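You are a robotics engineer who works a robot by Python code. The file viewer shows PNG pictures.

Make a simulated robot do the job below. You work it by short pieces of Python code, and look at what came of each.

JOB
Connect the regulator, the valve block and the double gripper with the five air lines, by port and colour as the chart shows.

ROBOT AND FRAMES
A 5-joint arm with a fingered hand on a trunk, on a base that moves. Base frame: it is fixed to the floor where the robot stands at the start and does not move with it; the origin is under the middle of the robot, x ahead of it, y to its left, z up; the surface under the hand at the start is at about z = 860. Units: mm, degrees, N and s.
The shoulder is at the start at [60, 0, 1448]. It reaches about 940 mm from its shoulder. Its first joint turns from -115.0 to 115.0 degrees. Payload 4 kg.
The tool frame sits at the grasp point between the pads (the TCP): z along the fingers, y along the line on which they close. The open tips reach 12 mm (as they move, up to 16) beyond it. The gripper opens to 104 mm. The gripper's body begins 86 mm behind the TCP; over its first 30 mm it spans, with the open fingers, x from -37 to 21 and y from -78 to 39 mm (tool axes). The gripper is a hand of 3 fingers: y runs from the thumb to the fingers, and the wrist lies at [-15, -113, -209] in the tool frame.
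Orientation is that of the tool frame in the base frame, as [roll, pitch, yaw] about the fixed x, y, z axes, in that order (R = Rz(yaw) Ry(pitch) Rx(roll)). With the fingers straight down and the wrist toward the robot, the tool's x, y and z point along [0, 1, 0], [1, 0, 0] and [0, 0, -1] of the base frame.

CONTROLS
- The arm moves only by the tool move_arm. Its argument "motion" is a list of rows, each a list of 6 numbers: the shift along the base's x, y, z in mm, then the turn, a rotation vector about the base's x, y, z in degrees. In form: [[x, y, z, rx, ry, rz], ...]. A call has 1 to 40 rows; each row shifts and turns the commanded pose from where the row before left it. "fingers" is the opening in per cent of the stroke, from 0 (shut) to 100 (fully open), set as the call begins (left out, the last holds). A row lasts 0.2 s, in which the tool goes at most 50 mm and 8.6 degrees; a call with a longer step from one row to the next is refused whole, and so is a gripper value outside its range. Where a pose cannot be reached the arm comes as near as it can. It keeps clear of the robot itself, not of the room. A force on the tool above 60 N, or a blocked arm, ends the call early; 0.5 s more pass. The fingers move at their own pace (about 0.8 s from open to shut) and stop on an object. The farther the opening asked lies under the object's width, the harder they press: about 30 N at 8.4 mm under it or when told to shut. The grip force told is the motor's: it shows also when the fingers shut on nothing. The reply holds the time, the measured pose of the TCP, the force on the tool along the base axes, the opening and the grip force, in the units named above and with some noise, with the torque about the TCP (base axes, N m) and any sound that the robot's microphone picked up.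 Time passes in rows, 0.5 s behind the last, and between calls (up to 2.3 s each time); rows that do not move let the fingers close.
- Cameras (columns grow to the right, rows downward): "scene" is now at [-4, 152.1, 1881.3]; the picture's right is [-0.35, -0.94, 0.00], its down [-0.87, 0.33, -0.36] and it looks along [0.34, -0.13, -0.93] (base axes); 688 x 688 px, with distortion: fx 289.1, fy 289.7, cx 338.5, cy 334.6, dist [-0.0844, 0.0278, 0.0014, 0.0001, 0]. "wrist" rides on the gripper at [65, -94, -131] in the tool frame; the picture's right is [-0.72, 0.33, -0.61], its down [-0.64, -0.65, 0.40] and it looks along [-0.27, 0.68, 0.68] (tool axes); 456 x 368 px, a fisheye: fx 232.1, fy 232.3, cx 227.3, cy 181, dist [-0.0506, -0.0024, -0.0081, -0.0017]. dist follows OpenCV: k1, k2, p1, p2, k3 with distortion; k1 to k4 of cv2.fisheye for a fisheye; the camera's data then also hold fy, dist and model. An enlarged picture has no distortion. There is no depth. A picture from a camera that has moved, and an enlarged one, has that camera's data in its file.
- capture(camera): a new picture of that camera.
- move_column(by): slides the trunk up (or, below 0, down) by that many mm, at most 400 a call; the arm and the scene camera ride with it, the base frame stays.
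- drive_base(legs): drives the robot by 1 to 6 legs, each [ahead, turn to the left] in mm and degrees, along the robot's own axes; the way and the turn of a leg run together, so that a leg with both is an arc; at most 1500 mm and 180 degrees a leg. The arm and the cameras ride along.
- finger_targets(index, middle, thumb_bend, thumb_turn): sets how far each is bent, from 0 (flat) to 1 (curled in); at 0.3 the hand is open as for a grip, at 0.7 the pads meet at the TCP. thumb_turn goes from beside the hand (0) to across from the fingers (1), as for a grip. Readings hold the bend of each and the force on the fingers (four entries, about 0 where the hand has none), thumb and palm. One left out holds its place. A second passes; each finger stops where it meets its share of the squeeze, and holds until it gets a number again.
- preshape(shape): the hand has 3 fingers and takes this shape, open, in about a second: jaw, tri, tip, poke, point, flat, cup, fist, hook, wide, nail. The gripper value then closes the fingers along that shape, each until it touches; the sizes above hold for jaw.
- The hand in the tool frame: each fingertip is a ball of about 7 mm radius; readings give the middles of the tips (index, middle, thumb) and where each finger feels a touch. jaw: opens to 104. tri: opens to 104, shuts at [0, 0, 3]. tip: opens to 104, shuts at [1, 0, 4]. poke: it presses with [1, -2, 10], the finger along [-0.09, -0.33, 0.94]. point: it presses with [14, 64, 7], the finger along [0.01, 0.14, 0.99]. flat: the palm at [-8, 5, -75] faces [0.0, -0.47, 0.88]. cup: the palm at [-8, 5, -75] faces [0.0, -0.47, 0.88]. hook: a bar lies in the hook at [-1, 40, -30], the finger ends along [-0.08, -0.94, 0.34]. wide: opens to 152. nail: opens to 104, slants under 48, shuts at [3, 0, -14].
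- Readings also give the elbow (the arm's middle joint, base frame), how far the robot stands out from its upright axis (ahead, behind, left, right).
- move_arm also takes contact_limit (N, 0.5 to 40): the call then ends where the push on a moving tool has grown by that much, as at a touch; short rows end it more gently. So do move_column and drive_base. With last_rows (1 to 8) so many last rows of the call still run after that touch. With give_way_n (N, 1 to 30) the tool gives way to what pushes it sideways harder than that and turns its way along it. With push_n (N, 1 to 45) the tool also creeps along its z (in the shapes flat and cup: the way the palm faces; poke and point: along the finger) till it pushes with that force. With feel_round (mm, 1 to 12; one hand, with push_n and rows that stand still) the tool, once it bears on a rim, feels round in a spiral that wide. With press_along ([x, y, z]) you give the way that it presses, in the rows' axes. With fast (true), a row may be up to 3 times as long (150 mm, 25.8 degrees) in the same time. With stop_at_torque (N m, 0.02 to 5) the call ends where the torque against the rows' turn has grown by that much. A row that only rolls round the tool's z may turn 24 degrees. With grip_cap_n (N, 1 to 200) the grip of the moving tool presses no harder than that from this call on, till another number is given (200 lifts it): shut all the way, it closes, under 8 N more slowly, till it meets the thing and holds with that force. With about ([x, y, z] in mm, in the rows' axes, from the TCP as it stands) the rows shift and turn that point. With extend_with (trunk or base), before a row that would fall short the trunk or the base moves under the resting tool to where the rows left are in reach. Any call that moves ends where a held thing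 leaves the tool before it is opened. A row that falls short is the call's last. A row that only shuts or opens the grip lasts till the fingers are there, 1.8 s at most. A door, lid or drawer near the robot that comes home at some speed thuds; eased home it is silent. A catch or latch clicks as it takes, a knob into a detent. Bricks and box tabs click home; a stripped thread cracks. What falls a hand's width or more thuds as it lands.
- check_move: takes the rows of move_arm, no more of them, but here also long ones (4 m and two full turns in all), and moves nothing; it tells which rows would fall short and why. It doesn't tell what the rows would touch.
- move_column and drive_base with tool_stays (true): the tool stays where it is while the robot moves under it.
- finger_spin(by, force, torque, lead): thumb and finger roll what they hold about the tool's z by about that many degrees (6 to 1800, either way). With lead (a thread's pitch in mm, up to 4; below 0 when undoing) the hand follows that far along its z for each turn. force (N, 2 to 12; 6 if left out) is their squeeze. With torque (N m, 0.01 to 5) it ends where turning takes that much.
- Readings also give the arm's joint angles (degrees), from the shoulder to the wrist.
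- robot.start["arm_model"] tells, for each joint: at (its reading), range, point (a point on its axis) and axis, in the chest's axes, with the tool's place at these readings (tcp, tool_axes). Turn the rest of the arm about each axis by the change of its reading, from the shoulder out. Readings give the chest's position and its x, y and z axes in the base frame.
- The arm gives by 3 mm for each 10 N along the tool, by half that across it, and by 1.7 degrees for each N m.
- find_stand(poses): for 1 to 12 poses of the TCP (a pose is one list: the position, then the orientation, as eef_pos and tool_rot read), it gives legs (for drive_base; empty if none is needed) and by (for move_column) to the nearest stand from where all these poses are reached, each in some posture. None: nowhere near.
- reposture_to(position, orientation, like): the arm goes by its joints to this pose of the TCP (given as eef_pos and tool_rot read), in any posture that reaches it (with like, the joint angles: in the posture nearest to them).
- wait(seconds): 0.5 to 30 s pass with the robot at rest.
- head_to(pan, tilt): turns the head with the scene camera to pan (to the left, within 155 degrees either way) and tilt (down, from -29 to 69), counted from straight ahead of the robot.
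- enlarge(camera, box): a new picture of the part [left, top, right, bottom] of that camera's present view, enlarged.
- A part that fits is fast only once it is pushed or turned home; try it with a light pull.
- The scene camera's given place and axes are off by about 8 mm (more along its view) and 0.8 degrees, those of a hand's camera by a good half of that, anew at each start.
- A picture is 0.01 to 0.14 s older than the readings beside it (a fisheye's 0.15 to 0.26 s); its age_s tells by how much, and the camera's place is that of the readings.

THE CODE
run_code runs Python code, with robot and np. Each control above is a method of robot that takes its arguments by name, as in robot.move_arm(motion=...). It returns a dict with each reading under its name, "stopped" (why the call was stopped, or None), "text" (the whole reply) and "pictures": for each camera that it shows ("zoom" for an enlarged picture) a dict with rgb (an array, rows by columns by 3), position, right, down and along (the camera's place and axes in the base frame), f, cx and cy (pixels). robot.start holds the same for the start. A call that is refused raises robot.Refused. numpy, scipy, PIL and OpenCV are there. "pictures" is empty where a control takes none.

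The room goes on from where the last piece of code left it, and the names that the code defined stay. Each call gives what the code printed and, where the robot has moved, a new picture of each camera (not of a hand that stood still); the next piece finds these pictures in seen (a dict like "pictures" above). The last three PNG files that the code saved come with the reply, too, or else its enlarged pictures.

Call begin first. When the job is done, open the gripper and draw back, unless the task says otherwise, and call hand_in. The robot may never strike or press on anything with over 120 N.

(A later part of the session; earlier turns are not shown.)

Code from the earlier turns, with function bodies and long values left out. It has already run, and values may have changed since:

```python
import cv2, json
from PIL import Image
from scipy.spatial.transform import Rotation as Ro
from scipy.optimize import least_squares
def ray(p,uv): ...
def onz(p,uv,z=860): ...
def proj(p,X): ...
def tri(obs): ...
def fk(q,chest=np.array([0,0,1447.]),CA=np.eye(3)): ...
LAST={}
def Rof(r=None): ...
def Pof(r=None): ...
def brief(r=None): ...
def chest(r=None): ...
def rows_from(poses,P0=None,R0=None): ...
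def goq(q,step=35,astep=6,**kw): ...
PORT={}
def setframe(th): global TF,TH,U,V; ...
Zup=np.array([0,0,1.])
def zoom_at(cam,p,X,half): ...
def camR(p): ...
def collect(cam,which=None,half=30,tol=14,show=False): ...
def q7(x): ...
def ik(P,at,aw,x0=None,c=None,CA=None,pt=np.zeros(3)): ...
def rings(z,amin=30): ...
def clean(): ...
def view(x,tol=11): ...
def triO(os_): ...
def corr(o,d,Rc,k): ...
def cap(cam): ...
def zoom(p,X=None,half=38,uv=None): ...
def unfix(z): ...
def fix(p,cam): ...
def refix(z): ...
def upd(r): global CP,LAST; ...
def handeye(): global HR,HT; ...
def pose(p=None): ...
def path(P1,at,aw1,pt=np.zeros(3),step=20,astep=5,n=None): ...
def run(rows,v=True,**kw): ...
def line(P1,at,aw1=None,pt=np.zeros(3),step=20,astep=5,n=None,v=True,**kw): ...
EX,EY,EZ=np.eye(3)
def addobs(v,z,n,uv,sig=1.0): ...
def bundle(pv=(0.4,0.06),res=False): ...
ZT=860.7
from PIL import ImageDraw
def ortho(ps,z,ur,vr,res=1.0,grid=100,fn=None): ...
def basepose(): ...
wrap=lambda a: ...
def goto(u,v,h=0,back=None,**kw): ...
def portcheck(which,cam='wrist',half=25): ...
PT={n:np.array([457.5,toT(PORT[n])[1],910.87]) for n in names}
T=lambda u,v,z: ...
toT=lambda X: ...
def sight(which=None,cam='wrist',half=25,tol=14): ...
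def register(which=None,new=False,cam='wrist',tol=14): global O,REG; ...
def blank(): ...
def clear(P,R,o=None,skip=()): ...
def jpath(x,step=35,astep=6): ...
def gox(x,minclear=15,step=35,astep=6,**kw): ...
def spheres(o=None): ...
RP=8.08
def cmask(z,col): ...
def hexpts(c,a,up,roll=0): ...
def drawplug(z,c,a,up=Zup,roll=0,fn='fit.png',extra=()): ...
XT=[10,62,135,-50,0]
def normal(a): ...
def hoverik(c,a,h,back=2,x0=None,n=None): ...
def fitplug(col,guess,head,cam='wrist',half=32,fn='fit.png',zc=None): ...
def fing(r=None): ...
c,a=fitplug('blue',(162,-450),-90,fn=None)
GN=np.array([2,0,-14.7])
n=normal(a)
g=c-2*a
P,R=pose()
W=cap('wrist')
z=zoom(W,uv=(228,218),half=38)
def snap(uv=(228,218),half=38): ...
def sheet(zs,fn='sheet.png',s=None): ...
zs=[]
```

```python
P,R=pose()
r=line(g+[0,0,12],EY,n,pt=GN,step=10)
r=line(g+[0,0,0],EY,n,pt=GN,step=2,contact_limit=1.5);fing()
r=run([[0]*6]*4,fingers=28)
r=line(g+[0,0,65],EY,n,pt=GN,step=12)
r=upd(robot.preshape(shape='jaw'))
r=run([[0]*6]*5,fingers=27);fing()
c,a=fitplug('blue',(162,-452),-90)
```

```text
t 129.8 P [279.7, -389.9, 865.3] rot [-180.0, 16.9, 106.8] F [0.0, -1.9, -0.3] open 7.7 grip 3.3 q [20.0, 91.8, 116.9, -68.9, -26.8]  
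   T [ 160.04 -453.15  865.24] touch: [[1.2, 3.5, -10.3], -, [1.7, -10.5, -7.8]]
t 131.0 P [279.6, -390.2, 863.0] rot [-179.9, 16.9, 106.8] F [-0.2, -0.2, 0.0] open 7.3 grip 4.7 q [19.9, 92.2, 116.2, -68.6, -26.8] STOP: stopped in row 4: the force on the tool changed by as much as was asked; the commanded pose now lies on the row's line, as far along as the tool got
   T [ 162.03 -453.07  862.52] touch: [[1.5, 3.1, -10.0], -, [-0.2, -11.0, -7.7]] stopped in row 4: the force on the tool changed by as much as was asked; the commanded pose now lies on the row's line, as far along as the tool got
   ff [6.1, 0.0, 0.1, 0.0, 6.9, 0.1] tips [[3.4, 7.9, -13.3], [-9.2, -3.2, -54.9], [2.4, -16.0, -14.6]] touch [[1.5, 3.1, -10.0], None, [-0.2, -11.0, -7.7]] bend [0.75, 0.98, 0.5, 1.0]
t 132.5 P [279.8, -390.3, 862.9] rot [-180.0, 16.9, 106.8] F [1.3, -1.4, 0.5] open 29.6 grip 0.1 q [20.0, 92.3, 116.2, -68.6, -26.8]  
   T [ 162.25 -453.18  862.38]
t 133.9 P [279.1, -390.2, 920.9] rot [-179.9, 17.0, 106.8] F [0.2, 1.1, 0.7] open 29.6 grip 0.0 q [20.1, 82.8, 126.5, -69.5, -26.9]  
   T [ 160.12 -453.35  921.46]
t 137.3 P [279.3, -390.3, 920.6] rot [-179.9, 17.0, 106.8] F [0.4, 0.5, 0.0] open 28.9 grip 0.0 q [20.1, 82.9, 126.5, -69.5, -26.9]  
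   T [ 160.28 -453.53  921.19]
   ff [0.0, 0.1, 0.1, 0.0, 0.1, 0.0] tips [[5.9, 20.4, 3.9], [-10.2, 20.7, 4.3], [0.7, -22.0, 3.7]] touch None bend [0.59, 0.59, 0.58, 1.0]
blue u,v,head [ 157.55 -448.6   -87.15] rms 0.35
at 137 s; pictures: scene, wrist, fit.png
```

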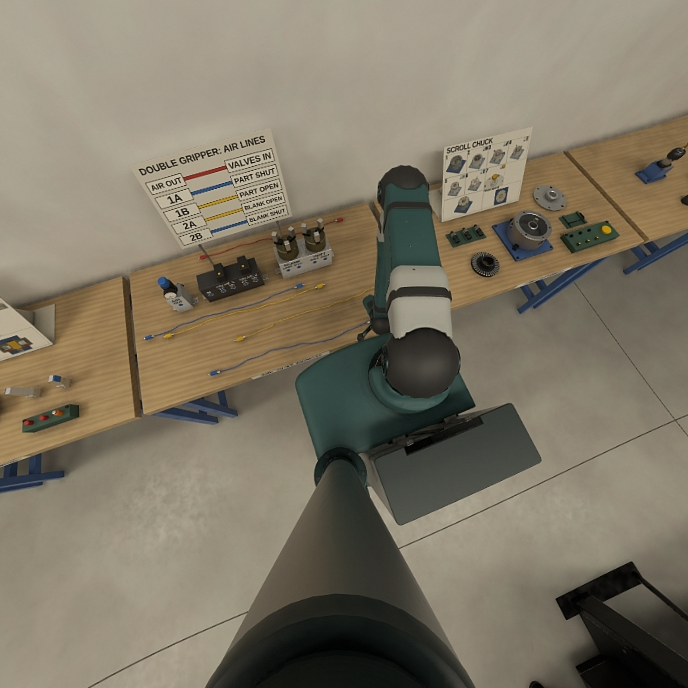

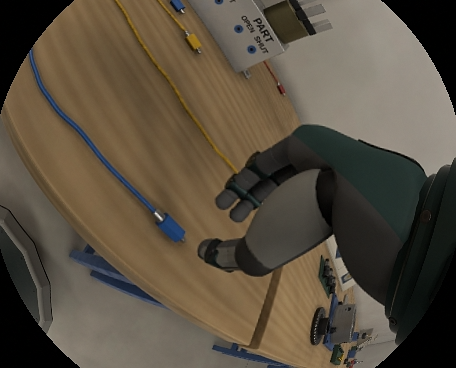

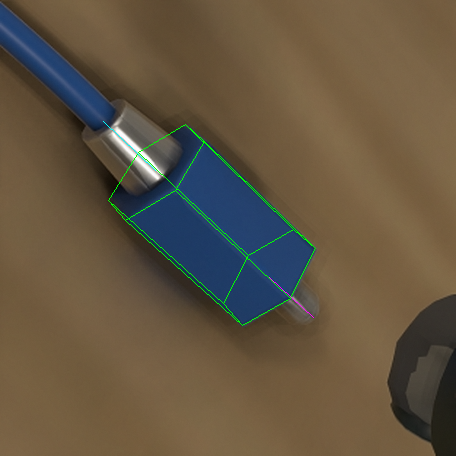

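```python
GJ=np.array([-3.7,0,4.5])
n=Ro.from_rotvec([0,0,np.radians(-9)]).apply(normal(a));g=c.copy()
r=line(g+[0,0,14],EY,n,pt=GJ,step=12)
r=line(g+[0,0,4],EY,n,pt=GJ,step=5)
r=run([[0]*6]*8,push_n=3,press_along=[0,0,-1]);fing()
P,R=pose();print('err',(P+R@GJ-g)@TF,R.T@a)
zs=[snap(half=45)]
r=run([[0]*6]*10,fingers=0,push_n=3,press_along=[0,0,-1],grip_cap_n=8);fing();zs.append(snap(half=45))
r=run([[0]*6]*4,fingers=0,grip_cap_n=20);fing();zs.append(snap(half=45));sheet(zs,'fit.png',400)
P,R=pose()
r=line(P+[0,0,12],EY,step=4);fing();sheet([snap()],'fit2.png')
```

```text
t 138.6 P [273.1, -383.0, 883.2] rot [-179.9, 11.2, 100.3] F [0.0, 0.2, -0.8] open 28.9 grip 0.1 q [19.7, 88.3, 120.8, -67.4, -18.2]  
   T [ 156.77 -444.45  883.9 ]
t 139.5 P [274.3, -381.9, 875.3] rot [-180.0, 11.2, 100.3] F [-0.5, -0.7, -0.5] open 28.9 grip 0.1 q [19.7, 89.6, 119.2, -67.2, -18.2]  
   T [ 157.74 -444.1   876.55]
t 141.5 P [274.8, -380.9, 873.8] rot [179.8, 11.1, 100.3] F [0.0, -0.4, 6.3] open 27.6 grip 0.0 q [19.5, 90.0, 118.8, -67.4, -17.9]  
   T [ 159.22 -442.71  873.44] touch: [[9.5, 21.0, 12.3], -, -]
   ff [6.1, 0.0, 0.1, 0.0, 0.0, 0.0] tips [[5.9, 19.3, 3.7], [-10.2, 20.7, 4.3], [0.7, -22.0, 3.7]] touch [[9.5, 21.0, 12.3], None, None] bend [0.59, 0.59, 0.58, 1.0]
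err [1.23 1.42 2.03] [-0.97  0.15  0.19]
t 144.4 P [275.5, -382.5, 874.0] rot [180.0, 11.1, 100.3] F [-0.1, 0.1, 2.9] open 10.7 grip 5.2 q [19.5, 89.9, 118.9, -67.2, -18.0]  
   T [ 158.21 -444.18  873.65] touch: [[7.4, 5.3, 6.8], [-10.6, 5.2, 6.2], [1.4, -10.3, 6.3]]
   ff [4.6, 1.1, 0.0, 0.0, 4.3, 0.0] tips [[7.2, 9.0, 4.0], [-11.1, 11.2, 3.6], [0.3, -14.9, 2.6]] touch [[7.4, 5.3, 6.8], [-10.6, 5.2, 6.2], [1.4, -10.3, 6.3]] bend [0.69, 0.68, 0.64, 1.0]
t 145.3 P [275.5, -382.5, 874.0] rot [180.0, 11.1, 100.3] F [1.2, 0.4, 2.8] open 11.0 grip 4.7 q [19.5, 89.9, 118.9, -67.2, -18.0]  
   T [ 158.21 -444.17  873.63] touch: [[6.7, 5.8, 6.3], [-10.8, 5.0, 6.6], [1.0, -10.4, 5.1]]
   ff [4.7, 1.1, 0.0, 0.0, 4.3, 0.0] tips [[7.2, 9.0, 4.0], [-11.1, 11.2, 3.6], [0.3, -14.9, 2.6]] touch [[6.7, 5.8, 6.3], [-10.8, 5.0, 6.6], [1.0, -10.4, 5.1]] bend [0.68, 0.68, 0.64, 1.0]
t 146.4 P [274.6, -382.0, 884.5] rot [180.0, 11.1, 100.3] F [0.1, 0.1, -0.2] open 11.0 grip 4.9 q [19.5, 88.1, 120.9, -67.4, -18.0]  
   T [ 158.31 -442.86  885.89] touch: [[5.7, 5.0, 6.3], [-11.6, 4.3, 6.9], [2.4, -9.9, 5.9]]
   ff [2.4, 0.8, 0.0, 0.1, 3.3, 0.1] tips [[7.2, 9.0, 4.0], [-10.7, 10.0, 4.1], [0.3, -14.9, 2.6]] touch [[5.7, 5.0, 6.3], [-11.6, 4.3, 6.9], [2.4, -9.9, 5.9]] bend [0.68, 0.68, 0.64, 1.0]
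at 146 s; pictures: scene, wrist, fit.png, fit2.png
```

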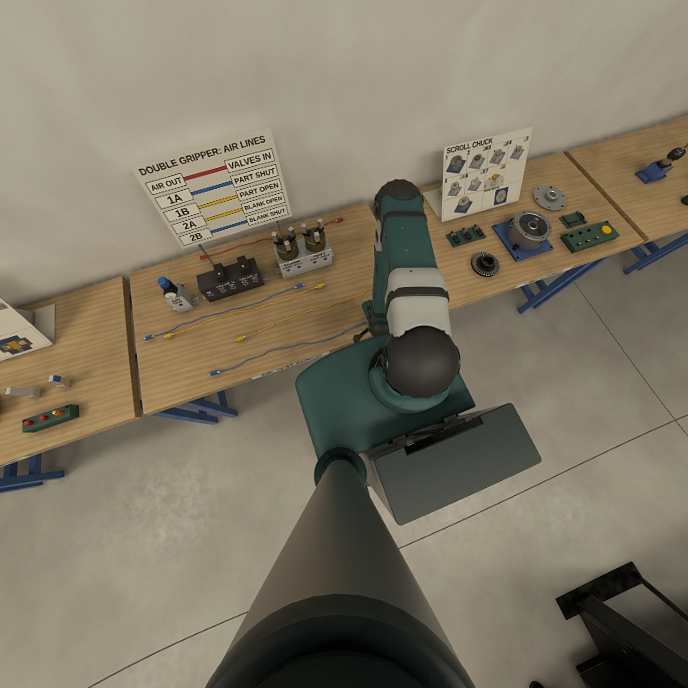

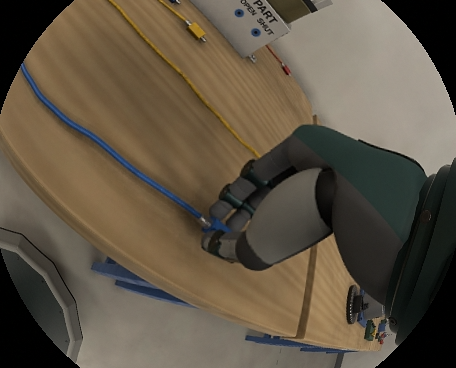

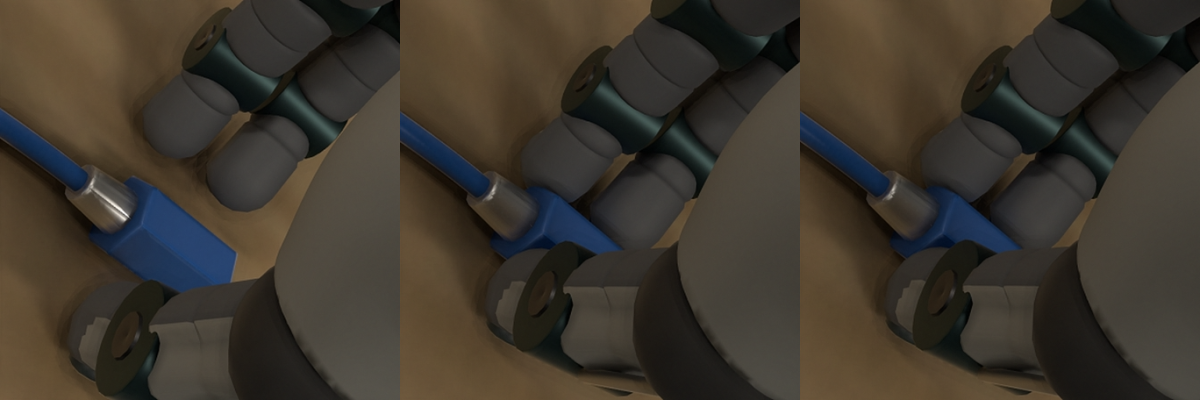

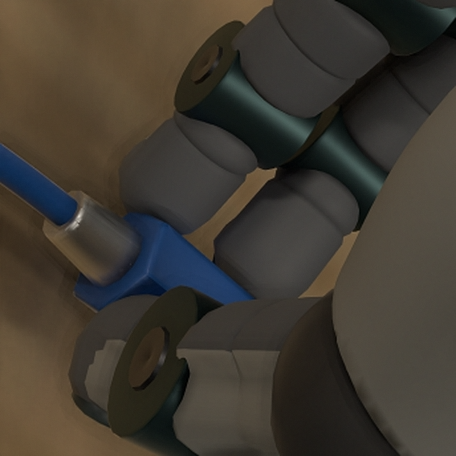

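```python
zs=[]
r=run([[0]*6]*5,fingers=0,grip_cap_n=200);fing();zs.append(snap())
r=run([[0]*6]*5,fingers=2,grip_cap_n=15);fing();zs.append(snap())
r=upd(robot.finger_targets(index=0.75,middle=0.75,thumb_bend=0.72));brief();fing();zs.append(snap())
sheet(zs,'fit.png',400)
```

```text
t 147.4 P [274.6, -382.0, 884.5] rot [180.0, 11.1, 100.4] F [0.7, -0.2, -0.1] open 8.3 grip 4.7 q [19.5, 88.1, 120.9, -67.4, -18.0]  
   T [ 158.29 -442.97  885.91] touch: [[6.3, 3.7, 6.6], [-11.4, 4.2, 7.0], [1.7, -10.4, 6.0]]
   ff [3.2, 0.9, 0.0, 0.0, 4.0, 0.0] tips [[7.2, 9.0, 4.0], [-10.7, 10.0, 4.1], [1.4, -15.3, 2.7]] touch [[6.3, 3.7, 6.6], [-11.4, 4.2, 7.0], [1.7, -10.4, 6.0]] bend [0.68, 0.68, 0.64, 1.0]
t 148.6 P [274.6, -382.0, 884.5] rot [180.0, 11.1, 100.3] F [-0.8, 0.6, -0.2] open 8.0 grip 5.1 q [19.5, 88.1, 120.9, -67.4, -18.0]  
   T [ 158.28 -442.97  885.91] touch: [[5.8, 3.8, 7.0], [-10.8, 4.2, 6.8], [1.0, -10.2, 5.8]]
   ff [2.9, 1.1, 0.0, 0.0, 4.0, 0.0] tips [[7.2, 9.0, 4.0], [-10.7, 10.0, 4.1], [-0.7, -14.8, 2.8]] touch [[5.8, 3.8, 7.0], [-10.8, 4.2, 6.8], [1.0, -10.2, 5.8]] bend [0.68, 0.68, 0.64, 1.0]
t 149.6 P [274.6, -382.0, 884.6] rot [180.0, 11.1, 100.3] F [0.3, -0.3, -0.1] open 0.0 grip 0.0 q [19.5, 88.1, 120.9, -67.4, -18.0]  
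   ff [0.0, 0.1, 0.0, 0.1, 0.0, 0.0] tips [[6.3, 2.5, 2.1], [-10.2, 0.8, -1.0], [0.6, -8.5, 3.2]] touch None bend [0.72, 0.73, 0.69, 1.0]
at 150 s; pictures: scene, wrist, fit.png
```

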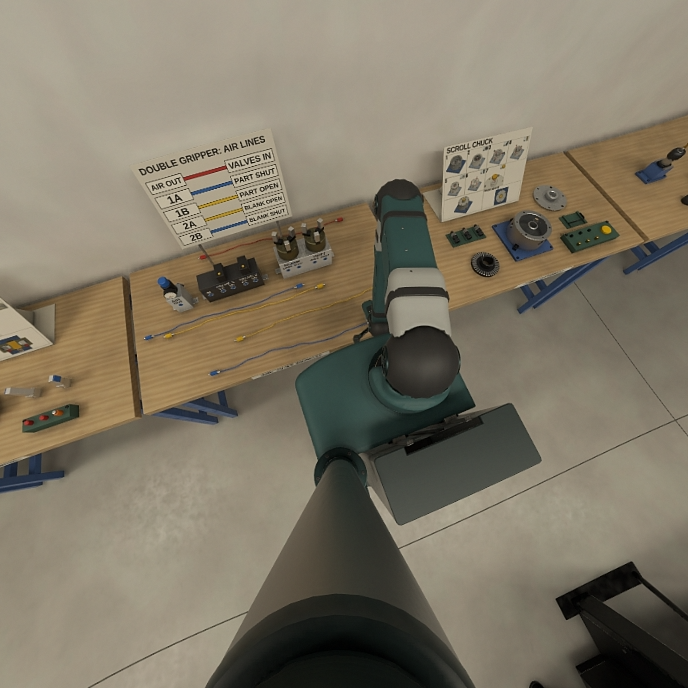

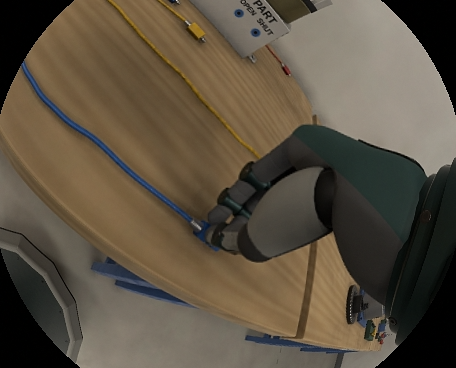

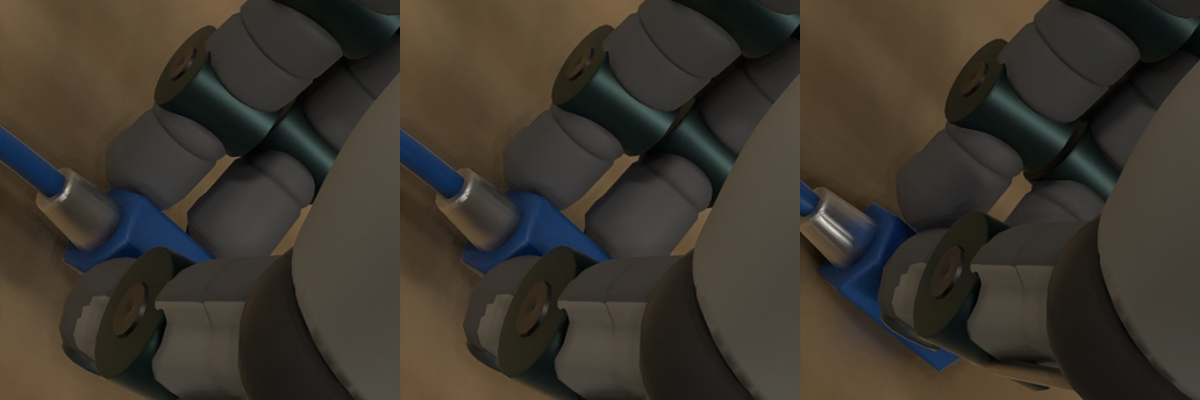

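```python
r=line(g+[0,0,55],EY,normal(a),pt=GJ,step=12,v=False)
r=upd(robot.preshape(shape='nail'))
r=run([[0]*6]*4,fingers=27,v=False)
c,a=fitplug('blue',(157,-449),-90)
x=hoverik(c,a,40,back=3)
```

```text
blue u,v,head [ 154.36 -449.79  -91.33] rms 0.31
x [ 19.34  84.37 125.87 -69.68 -23.63] err 0.01 plug axis in tool [-0.97 -0.    0.25] alpha 14.7 clear (259.9, 'grip', 5)
at 154 s; pictures: scene, wrist, fit.png
```

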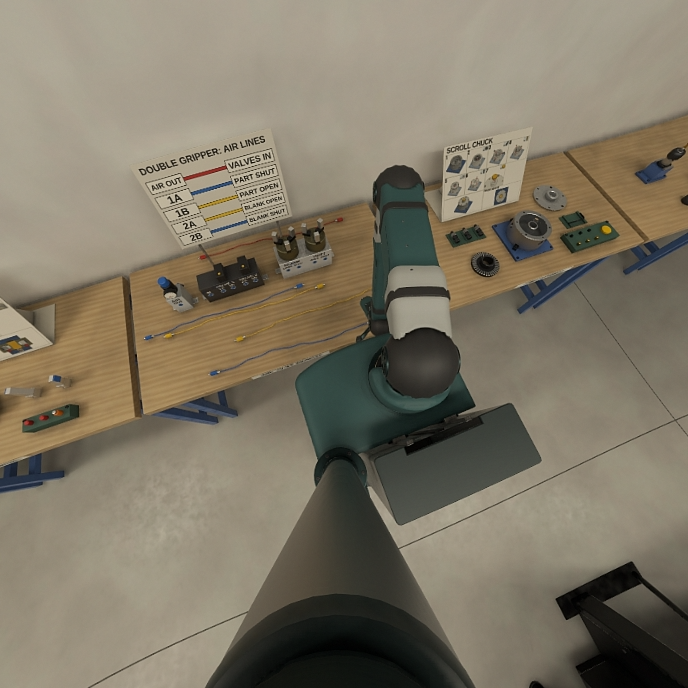

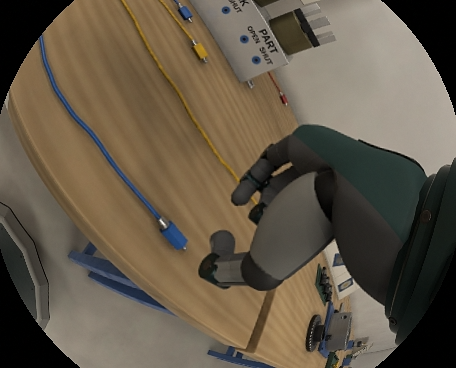

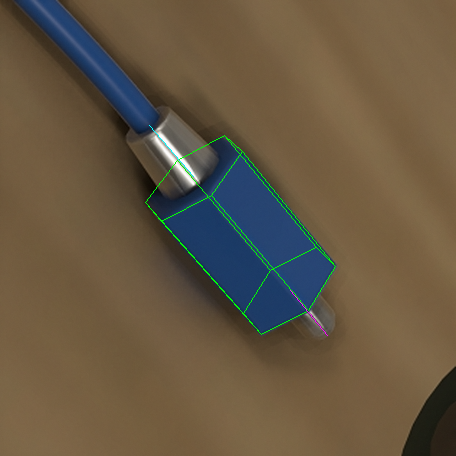

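```python
def restand(u,v,h=0,look=None,which=None):
    gox(XT,v=False);goto(u,v,h)
    gox(look or [0,66,124,-45,0],v=False);upd(robot.wait(seconds=.5))
    register(which,new=True,tol=20)
def hover(col,guess,head,h=45):
    a=np.cos(np.radians(head))*U+np.sin(np.radians(head))*V;c=T(guess[0],guess[1],ZT+7)
    x,e=ik(c+[0,0,h],EY,normal(a),pt=GN);assert e<.5,(x,e)
    gox(x,fingers=27,v=False);upd(robot.wait(seconds=.5))
    c,a=fitplug(col,guess,head)
    x,e=ik(c,EY,normal(a),pt=GN);P,R=fk(q7(x),*chest());print('alpha',np.degrees(np.arcsin((R.T@a)[2])).round(1),'clear',clear(P,R,28,skip=('table',)))
    return c,a
def pick(c,a,back=3,cap1=6,cap2=10,mis=0,lift=24):
    global g,n
    n=Ro.from_rotvec([0,0,np.radians(mis)]).apply(normal(a));g=c-back*a-1.5*n*0
    line(g+[0,0,14],EY,n,pt=GN,step=12,v=False)
    line(g+[0,0,4],EY,n,pt=GN,step=5,v=False)
    run([[0]*6]*7,push_n=3,press_along=[0,0,-1],v=False);fing()
    P,R=pose();print('err',(P+R@GN-g)@TF,'axis',R.T@a);zs=[snap()]
    run([[0]*6]*10,fingers=0,push_n=3,press_along=[0,0,-1],grip_cap_n=cap1,v=False);fing()
    run([[0]*6]*4,fingers=0,grip_cap_n=cap2,v=False);fing();zs.append(snap())
    P,R=pose();line(P+[0,0,lift],EY,step=6);fing();zs.append(snap());sheet(zs,'fit2.png',400)
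restand(-200,-262,look=[8,66,124,-45,0])
c,a=hover('blue',(154.4,-449.8),-91)
```

```text
[[0, 89.61254800324309], [74.76917081673004, 0], [0, -88.95483169168405]]
t 163.8 P [282.0, -234.8, 1006.6] rot [-176.0, -0.1, 96.6] F [0.4, -0.4, -0.2] open 27.4 grip 0.0 q [9.9, 61.9, 134.9, -49.8, 0.2]  
base [-199.3 -263.     0.4]
before [('1B', [-8.3, 1.8]), ('2A', [-7.7, 1.6]), ('2B', [-7.2, 1.3]), ('BO', [-6.7, 0.4]), ('BS', [-6.7, 0.0]), ('PO', [-7.0, -0.4]), ('PS', [-7.1, -0.8])]
shift [ 2.43 -6.11 -0.5 ] res [0.21 0.27 0.24 0.12 0.18 0.27 0.06]
blue u,v,head [ 156.84 -444.99  -90.67] rms 0.51
alpha 26.4 clear (258.4, 'grip', 5)
at 167 s; pictures: scene, wrist, fit.png
```

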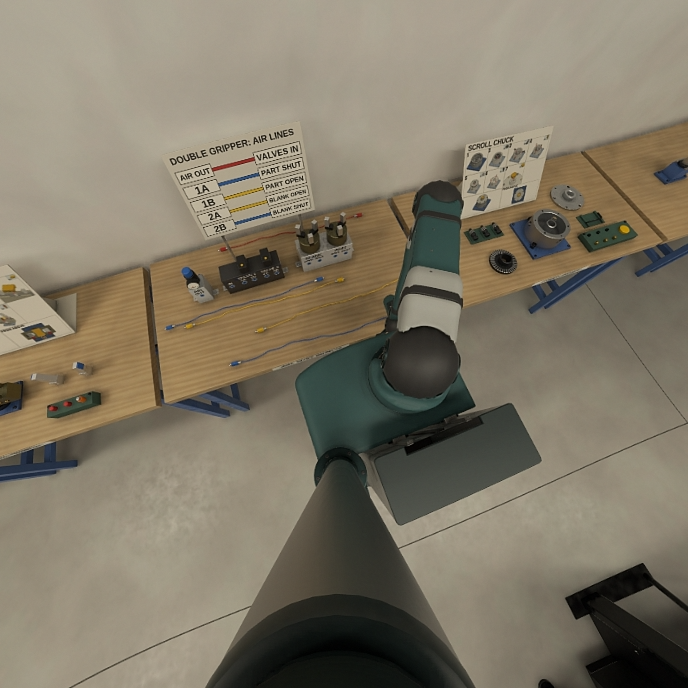

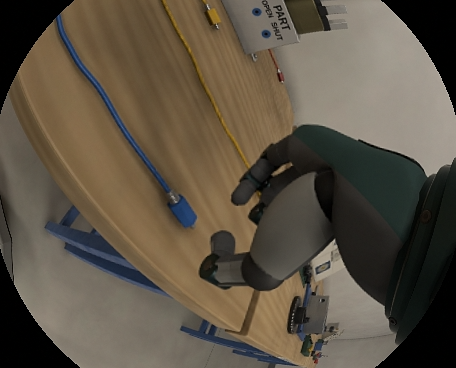

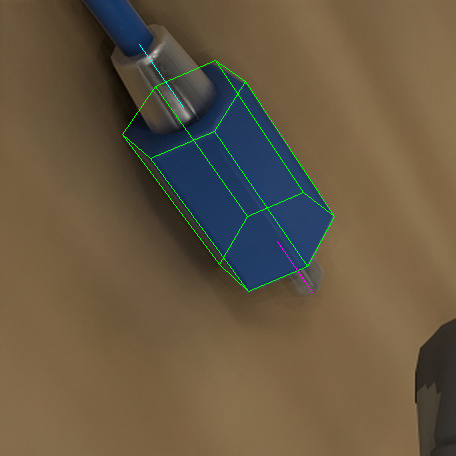

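```python
pick(c,a)
```

```text
t 171.0 P [277.8, -393.4, 855.9] rot [-179.8, 25.9, 105.1] F [-0.7, 0.8, 1.5] open 27.4 grip 0.0 q [31.8, 93.7, 111.6, -69.1, -39.1]  
   T [ 159.51 -452.3   856.05] touch: [[5.1, 16.4, -6.3], -, -]
   ff [1.8, 0.1, 0.0, 0.1, 0.2, 0.1] tips [[2.4, 21.3, -13.9], [-8.4, -3.7, -46.9], [2.0, -22.2, -15.9]] touch [[5.1, 16.4, -6.3], None, None] bend [0.71, 0.93, 0.5, 1.0]
err [ 2.78 -2.08  0.69] axis [-0.9  -0.    0.44]
t 173.5 P [275.5, -392.5, 856.4] rot [-179.5, 25.7, 105.4] F [-0.5, -0.8, 1.2] open 10.1 grip 3.6 q [31.8, 93.5, 111.9, -69.1, -39.1]  
   T [ 158.78 -450.62  857.8 ] touch: [[4.5, 5.3, -11.8], -, [4.0, -10.3, -12.1]]
   ff [5.7, 0.0, 0.1, 0.1, 5.5, 0.0] tips [[4.5, 10.3, -14.2], [-9.2, -4.1, -56.8], [1.7, -16.3, -15.2]] touch [[4.5, 5.3, -11.8], None, [4.0, -10.3, -12.1]] bend [0.75, 1.0, 0.5, 1.0]
t 174.5 P [275.5, -392.7, 856.4] rot [-179.5, 25.8, 105.3] F [-0.1, 0.6, 1.3] open 10.2 grip 4.4 q [31.8, 93.5, 111.8, -69.1, -39.1]  
   T [ 158.77 -450.81  857.81] touch: [[3.8, 4.9, -12.9], -, [3.5, -11.0, -12.2]]
   ff [5.7, 0.0, 0.0, 0.1, 5.6, 0.1] tips [[3.6, 8.1, -14.1], [-9.1, -2.8, -56.2], [1.7, -16.3, -15.2]] touch [[3.8, 4.9, -12.9], None, [3.5, -11.0, -12.2]] bend [0.75, 0.99, 0.5, 1.0]
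t 175.7 P [276.7, -392.3, 881.1] rot [-179.5, 25.8, 105.3] F [0.3, 0.1, -0.1] open 10.1 grip 4.4 q [31.9, 89.7, 116.1, -69.6, -39.2]  
   T [ 159.15 -450.82  880.44] touch: [[3.9, 5.6, -11.7], -, [3.5, -11.1, -11.4]]
   ff [5.2, 0.0, 0.1, 0.1, 4.7, 0.0] tips [[3.6, 8.1, -14.1], [-9.1, -2.8, -56.2], [1.7, -16.3, -15.2]] touch [[3.9, 5.6, -11.7], None, [3.5, -11.1, -11.4]] bend [0.75, 0.99, 0.5, 1.0]
at 176 s; pictures: scene, wrist, fit2.png
```

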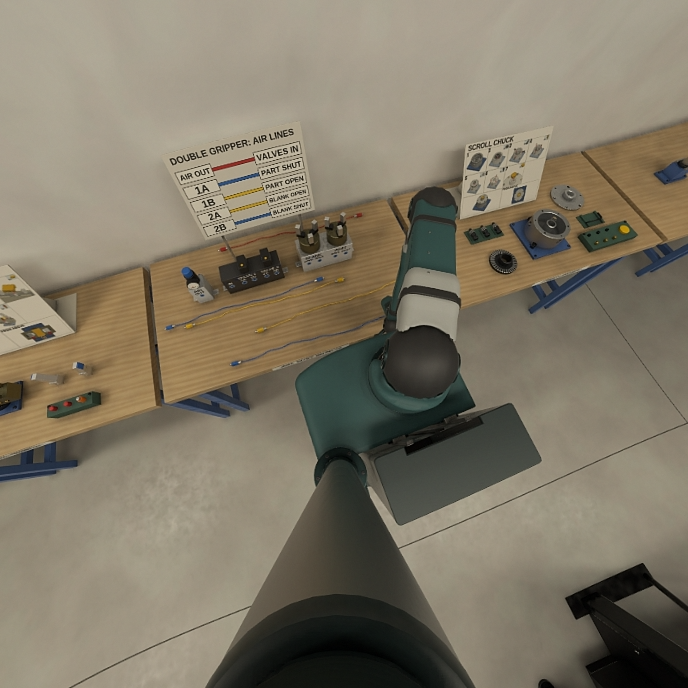

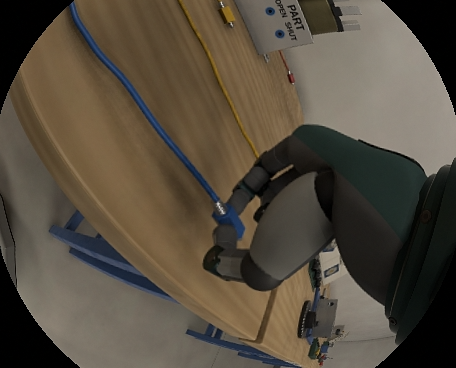

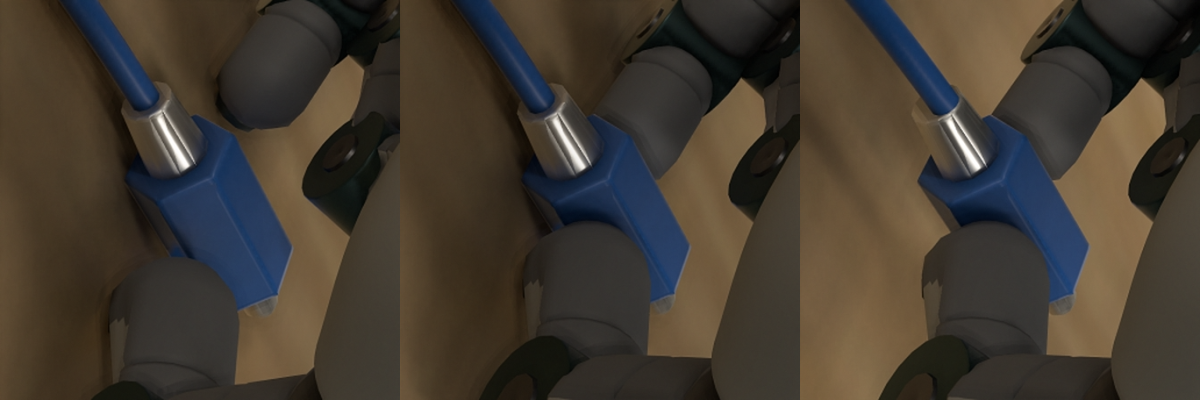

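```python
AT=np.array([-0.9,0,0.44]);AT/=np.linalg.norm(AT);PN=np.array([3.7,-2.8,-12.])
def dirT(h,el=0): return (np.cos(np.radians(h))*U+np.sin(np.radians(h))*V)*np.cos(np.radians(el))+Zup*np.sin(np.radians(el))
P,R=pose();print(toT(P+R@PN),(R@AT)@TF)
r=line(T(200,-420,925),AT,dirT(-75),pt=PN,step=12,astep=4);fing();zs=[snap()]
r=line(T(290,-375,925),AT,dirT(-35),pt=PN,step=12,astep=4);fing();zs.append(snap())
r=line(T(375,-360,915),AT,dirT(0),pt=PN,step=12,astep=4);fing();zs.append(snap());sheet(zs,'fit2.png',400)
print(TF.T@pose()[1])
```

```text
[ 156.51 -442.22  889.63] [-0.01 -1.   -0.  ]
t 177.3 P [312.5, -359.1, 915.6] rot [-166.5, 25.2, 126.4] F [-0.1, 0.1, -0.2] open 10.1 grip 4.4 q [24.6, 77.9, 117.9, -49.8, -49.7]  
   T [ 202.86 -429.11  916.26] touch: [[4.3, 4.2, -11.7], -, [4.0, -10.7, -12.2]]
   ff [4.6, 0.1, 0.0, 0.0, 4.3, 0.0] tips [[3.6, 8.1, -14.1], [-9.1, -2.8, -56.2], [1.7, -16.3, -15.2]] touch [[4.3, 4.2, -11.7], None, [4.0, -10.7, -12.2]] bend [0.75, 0.99, 0.5, 1.0]
t 180.0 P [390.1, -290.2, 915.8] rot [-146.6, 22.2, 174.8] F [-0.4, 0.6, -0.1] open 10.1 grip 4.7 q [12.4, 75.7, 103.6, -21.9, -81.3]  
   T [ 294.68 -381.82  916.2 ] touch: [[4.0, 5.4, -12.0], -, [4.3, -10.9, -12.3]]
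   ff [4.7, 0.1, 0.0, 0.1, 4.2, 0.0] tips [[3.6, 8.1, -14.1], [-9.1, -2.8, -56.2], [1.7, -16.3, -15.2]] touch [[4.0, 5.4, -12.0], None, [4.3, -10.9, -12.3]] bend [0.75, 0.99, 0.5, 1.0]
t 182.2 P [470.2, -247.9, 904.6] rot [-134.4, 18.6, -146.0] F [-0.4, 0.1, -0.9] open 10.6 grip 4.5 q [8.0, 80.9, 87.2, -8.6, -114.0]  
   T [ 384.42 -363.14  904.76] touch: [[4.3, 4.1, -12.5], -, [3.8, -10.5, -11.7]]
   ff [5.2, 0.1, 0.0, 0.0, 4.7, 0.0] tips [[3.6, 8.1, -14.1], [-9.1, -2.8, -56.2], [2.6, -17.6, -15.3]] touch [[4.3, 4.1, -12.5], None, [3.8, -10.5, -11.7]] bend [0.75, 0.99, 0.5, 1.0]
[[-0.9  -0.    0.44]
 [-0.3   0.74 -0.61]
 [-0.32 -0.68 -0.66]]
at 182 s; pictures: scene, wrist, fit2.png
```

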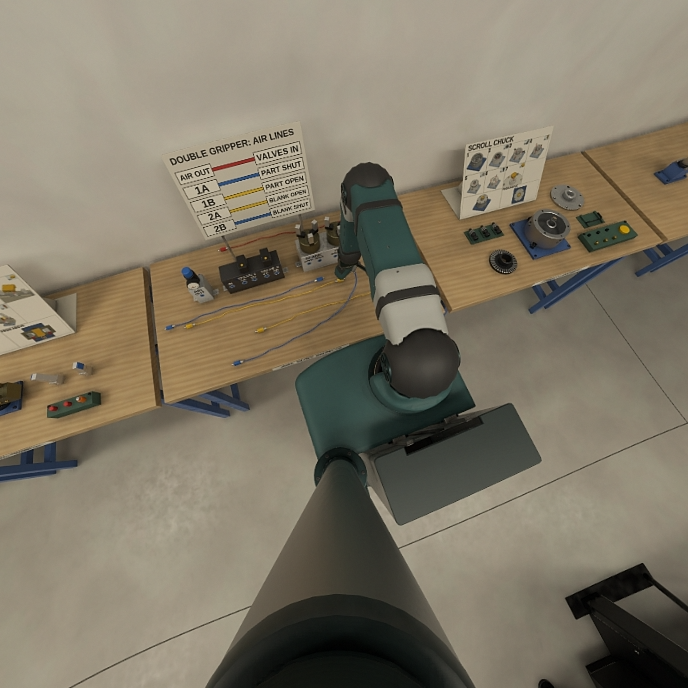

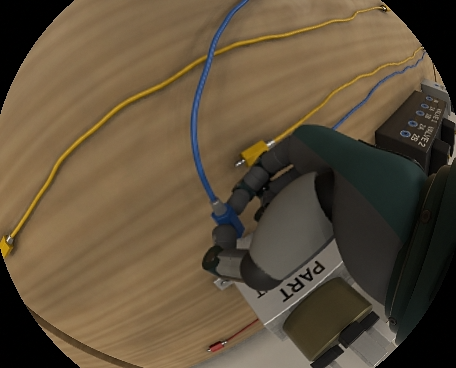

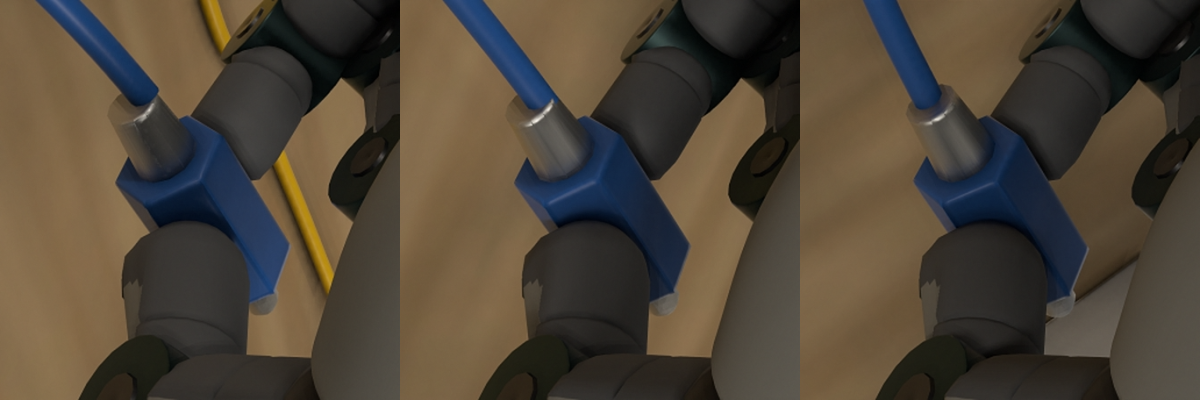

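```python
def gridimg(z,fn='grid.png',k=2,step=50):
    I=Image.fromarray(z['rgb']).resize((z['rgb'].shape[1]*k,z['rgb'].shape[0]*k),Image.BICUBIC)
    A=np.array(I).astype(float);A=(255*(A/255)**0.7).astype(np.uint8);I=Image.fromarray(A);d=ImageDraw.Draw(I,'RGBA')
    for t in range(0,I.width,step*k):
        d.line([t,0,t,I.height],fill=(255,255,255,50));d.text((t+2,2),str(t),fill=(255,255,255));d.line([0,t,I.width,t],fill=(255,255,255,50));d.text((2,t+2),str(t),fill=(255,255,255))
    I.save(fn);return I
def tooltoworld(c,a,up):
    P,R=pose();return P+R@c,R@a,R@up
def hview(half=30,uv=(228,218)):
    global HZ,HP
    upd(robot.wait(seconds=.5));HZ=snap(uv,half);HP=pose();gridimg(HZ);return HZ
z=hview()
```

```text
at 183 s; pictures: scene, wrist, grid.png
```

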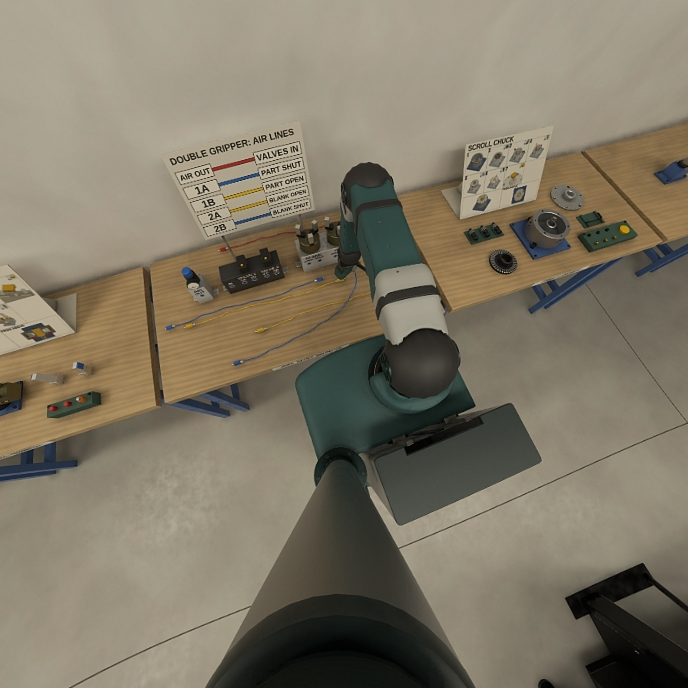

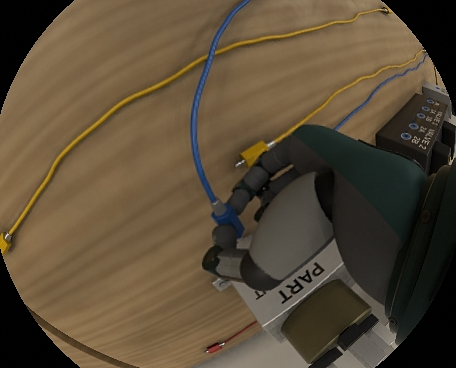

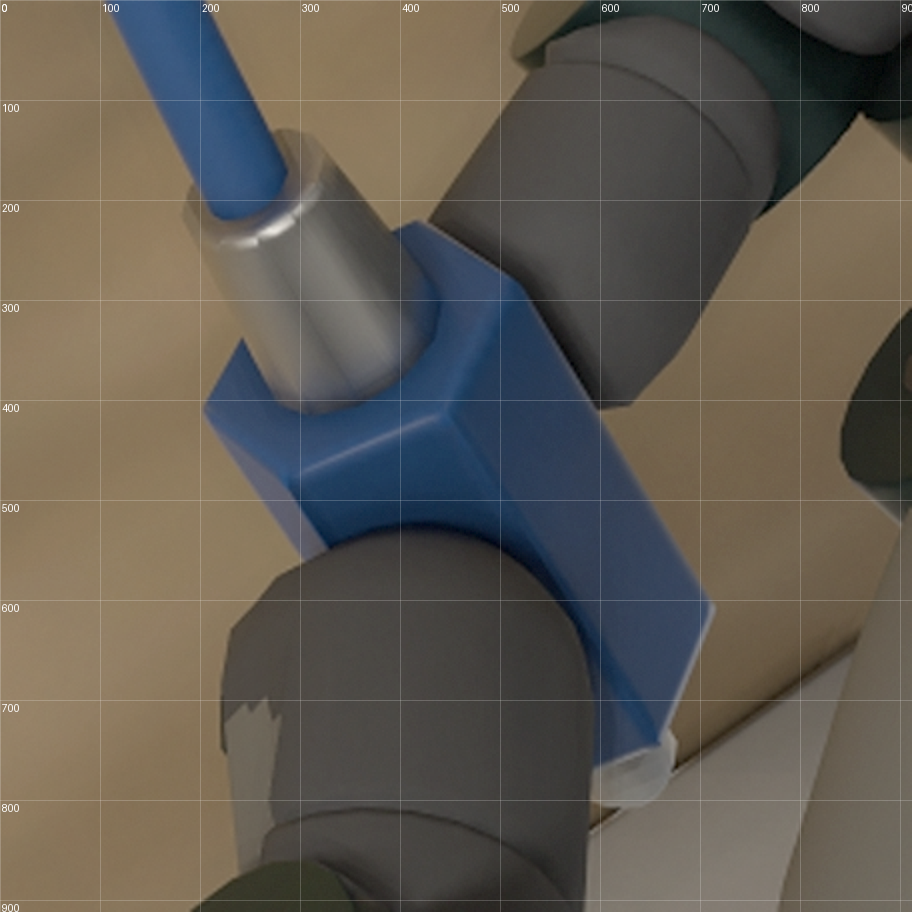

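```python
def handfit(rear,front,ferr=None,ball=None,k=2,fn='fit.png',sign=None):
    """rear/front: {vertex index: pixel}, indices counted round the hexagon (either way)"""
    global AT,TIP,CEN,HFIT
    P,R=HP;best=None
    for sg in (1,-1):
      for r0 in range(0,360,60):
        def mk(x):
            a=AT0+x[3]*e1+x[4]*e2;a=a/np.linalg.norm(a);s=e1-(e1@a)*a;s/=np.linalg.norm(s);return x[:3],a,s,np.cross(a,s)
        AT0=AT.copy();e1=np.cross(AT0,EZ);e1/=np.linalg.norm(e1);e2=np.cross(AT0,e1)
        def pts(x):
            c,a,s,t=mk(x);vv=lambda i:(RP-.2)*(np.cos(x[5]+sg*i*np.pi/3)*s+np.sin(x[5]+sg*i*np.pi/3)*t)
            L=[c-11.75*a+vv(i) for i in rear]+[c+11.75*a+vv(i) for i in front]
            if ferr: L.append(c-22*a)
            if ball: L.append(c+19.8*a)
            return np.array(L)
        uv=(np.array(list(rear.values())+list(front.values())+([ferr] if ferr else [])+([ball] if ball else []),float)+.5)/k-.5
        f=lambda x:np.r_[(proj(HZ,P+pts(x)@R.T)-uv).ravel()/2,(x[1]-PN[1]-(x[0]-PN[0])*mk(x)[1][1]/mk(x)[1][0])/1.0,x[3:5]/1.0]
        s=least_squares(f,np.r_[PN+3*AT,0,0,np.radians(r0)])
        if best is None or s.cost<best[0].cost: best=(s,mk(s.x),sg)
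    s,(c,a,s1,t1),sg=best;AT=a;CEN=c;TIP=c+22*a
    up=np.cos(s.x[5]+np.pi/2)*s1+np.sin(s.x[5]+np.pi/2)*t1;HFIT=(c,a,up)
    sd=np.sqrt(np.diag(np.linalg.inv(s.jac.T@s.jac)))
    print('centre',c,'axis',a,'tip',TIP,'res',(s.fun*2).round(1),'sd',sd[:3],np.degrees(sd[3:5]))
    print('world axis',(R@a)@TF,'tip T',toT(P+R@TIP));drawplug(HZ,P+R@c,R@a,R@up,fn=fn)
handfit({0:(203,408),1:(290,480),2:(450,412),3:(520,282),4:(417,218)},{2:(662,742),3:(714,607)},ferr=(254,185),ball=(630,760))
print(PT['PS'])
```

```text
centre [  1.71  -3.49 -11.33] axis [-0.92  0.02  0.4 ] tip [-18.49  -3.13  -2.64] res [-0.   0.9 -0.8  0.2  0.4  0.3 -2.3 -2.1  2.9 -0.5 -1.  -1.  -0.4 -0.9  1.   1.5  0.2  1.5 -1.5  0.   0.1] sd [0.39 0.55 0.7 ] [0.41 0.42]
world axis [1.   0.04 0.02] tip T [ 399.87 -358.2   914.8 ]
[ 457.5  -360.1   910.87]
at 183 s; pictures: fit.png
```

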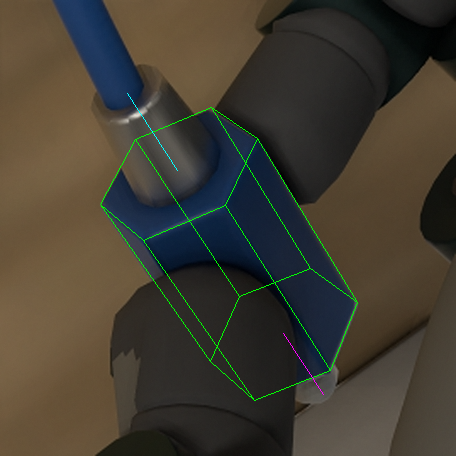

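```python
def tipto(port,du,dv=0,dz=0,step=10,**kw):
    return line(PORT[port]+du*U+dv*V+dz*Zup,AT,U,pt=TIP,step=step,astep=3,**kw)
def tiperr(port):
    P,R=pose();e=(P+R@TIP-PORT[port])@TF;P2=Pof()+Rof()@TIP
    print('tip-port (u,v,z) cam-pose',e,'eef',(P2-PORT[port])@TF,'axis',(R@AT)@TF);return e
def portview(port,half=45,fn='fit.png',uv=(238,225)):
    z=snap(uv,half);P,R=pose();I=drawplug(z,P+R@HFIT[0],R@HFIT[1],R@HFIT[2],fn=None);d=ImageDraw.Draw(I)
    an=np.linspace(0,2*np.pi,40)
    for rad in (2.8,7):
        uv_=proj(z,PORT[port]+rad*(np.cos(an)[:,None]*V+np.sin(an)[:,None]*Zup));d.line([tuple(q) for q in uv_],fill=(255,0,0))
    sheet([z,I],fn);return z
x,e=ik(PORT['PS']+10*U,AT,U,pt=TIP);print(x,e,clear(*fk(q7(x),*chest()),o=14))
r=tipto('PS',-14,-8,0);upd(robot.wait(seconds=.5));tiperr('PS');z=portview('PS')
```

```text
[   7.18   86.38   68.9     5.6  -110.3 ] 0.005785086041668135 (-4.0, 'grip', 2)
t 184.2 P [514.4, -244.4, 901.3] rot [-135.6, 18.2, -148.7] F [-0.3, -0.5, 0.1] open 10.6 grip 4.4 q [8.3, 84.5, 75.3, 0.7, -111.6]  
   T [ 426.85 -371.76  899.63] touch: [[4.0, 4.2, -12.0], -, [3.7, -11.4, -12.4]]
tip-port (u,v,z) cam-pose [-13.94  -7.11   0.16] eef [-13.55  -8.64   0.16] axis [ 1.  0. -0.]
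at 185 s; pictures: scene, wrist, fit.png
```

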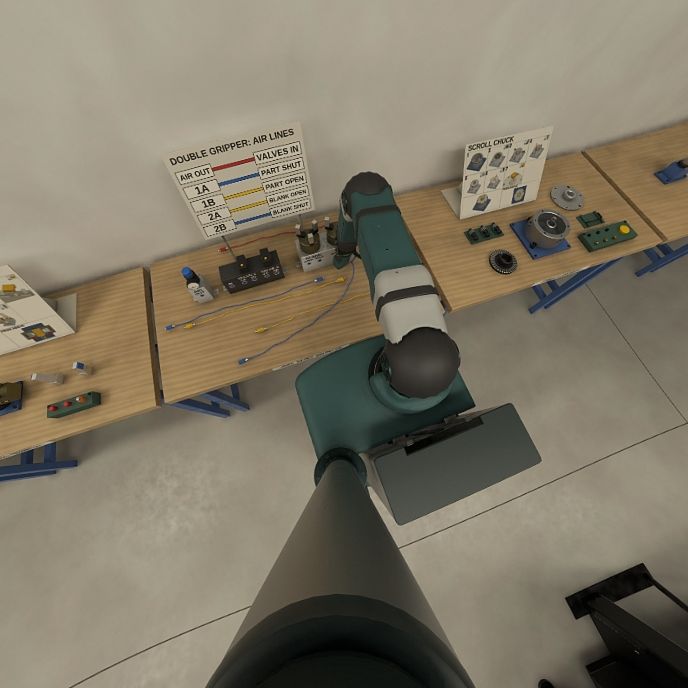

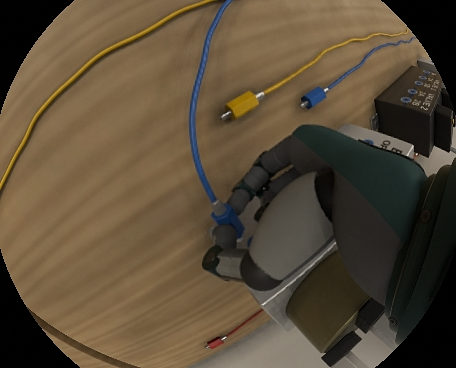

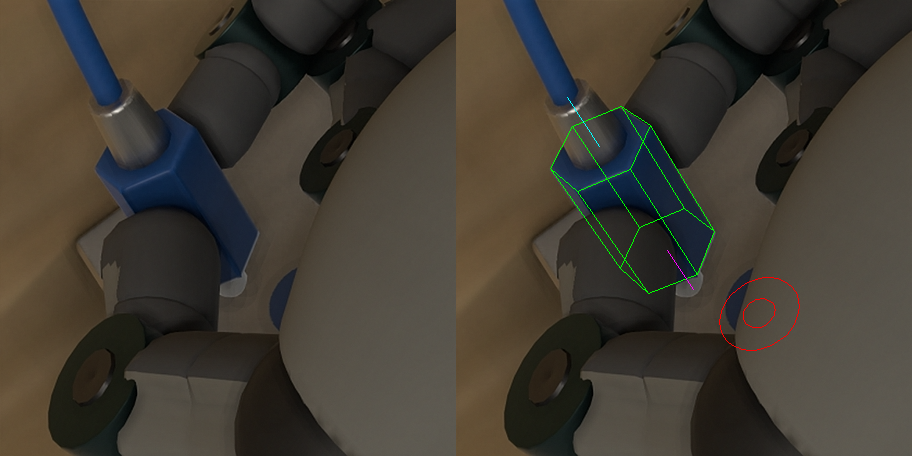

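```python
def spheres(o=None):
    h=(LAST['opening'] if o is None else o)/2
    return np.array([(3,h+5,-14,7.5),(-9,-3,-55,7),(2,-h-9,-15,9),(5,20+.8*h,-26,8),(-14,8,-38,8),(8,30+.6*h,-45,9),(-17,28,-42,9),(14,28,-80,10),(-18,28,-80,10),(0,-28-h,-20,11),(0,-35-.5*h,-48,16),(-5,-45,-80,22),(-8,-20,-101,29),(-8,10,-101,29),(-8,-50,-101,29),(-15,-62,-141,35),(-15,-85,-172,38),(-15,-113,-209,42),(65,-94,-131,25)],float)
print(clear(*fk(q7(x),*chest()),o=10))
r=tipto('PS',-6,0,0,step=4);upd(robot.wait(seconds=.5));tiperr('PS');z=portview('PS',half=25,uv=(240,235))
```

```text
(-2.7, 'grip', 6)
t 185.5 P [520.7, -235.5, 901.5] rot [-136.0, 17.9, -148.8] F [-0.8, -0.6, 0.1] open 10.6 grip 4.4 q [7.6, 85.1, 72.9, 2.8, -110.9]  
   T [ 436.29 -364.2   900.76] touch: [[3.8, 4.2, -12.6], -, [4.3, -11.7, -12.4]]
tip-port (u,v,z) cam-pose [-5.58  0.05 -0.78] eef [-5.39 -1.67  0.08] axis [ 1.  0. -0.]
at 186 s; pictures: scene, wrist, fit.png
```

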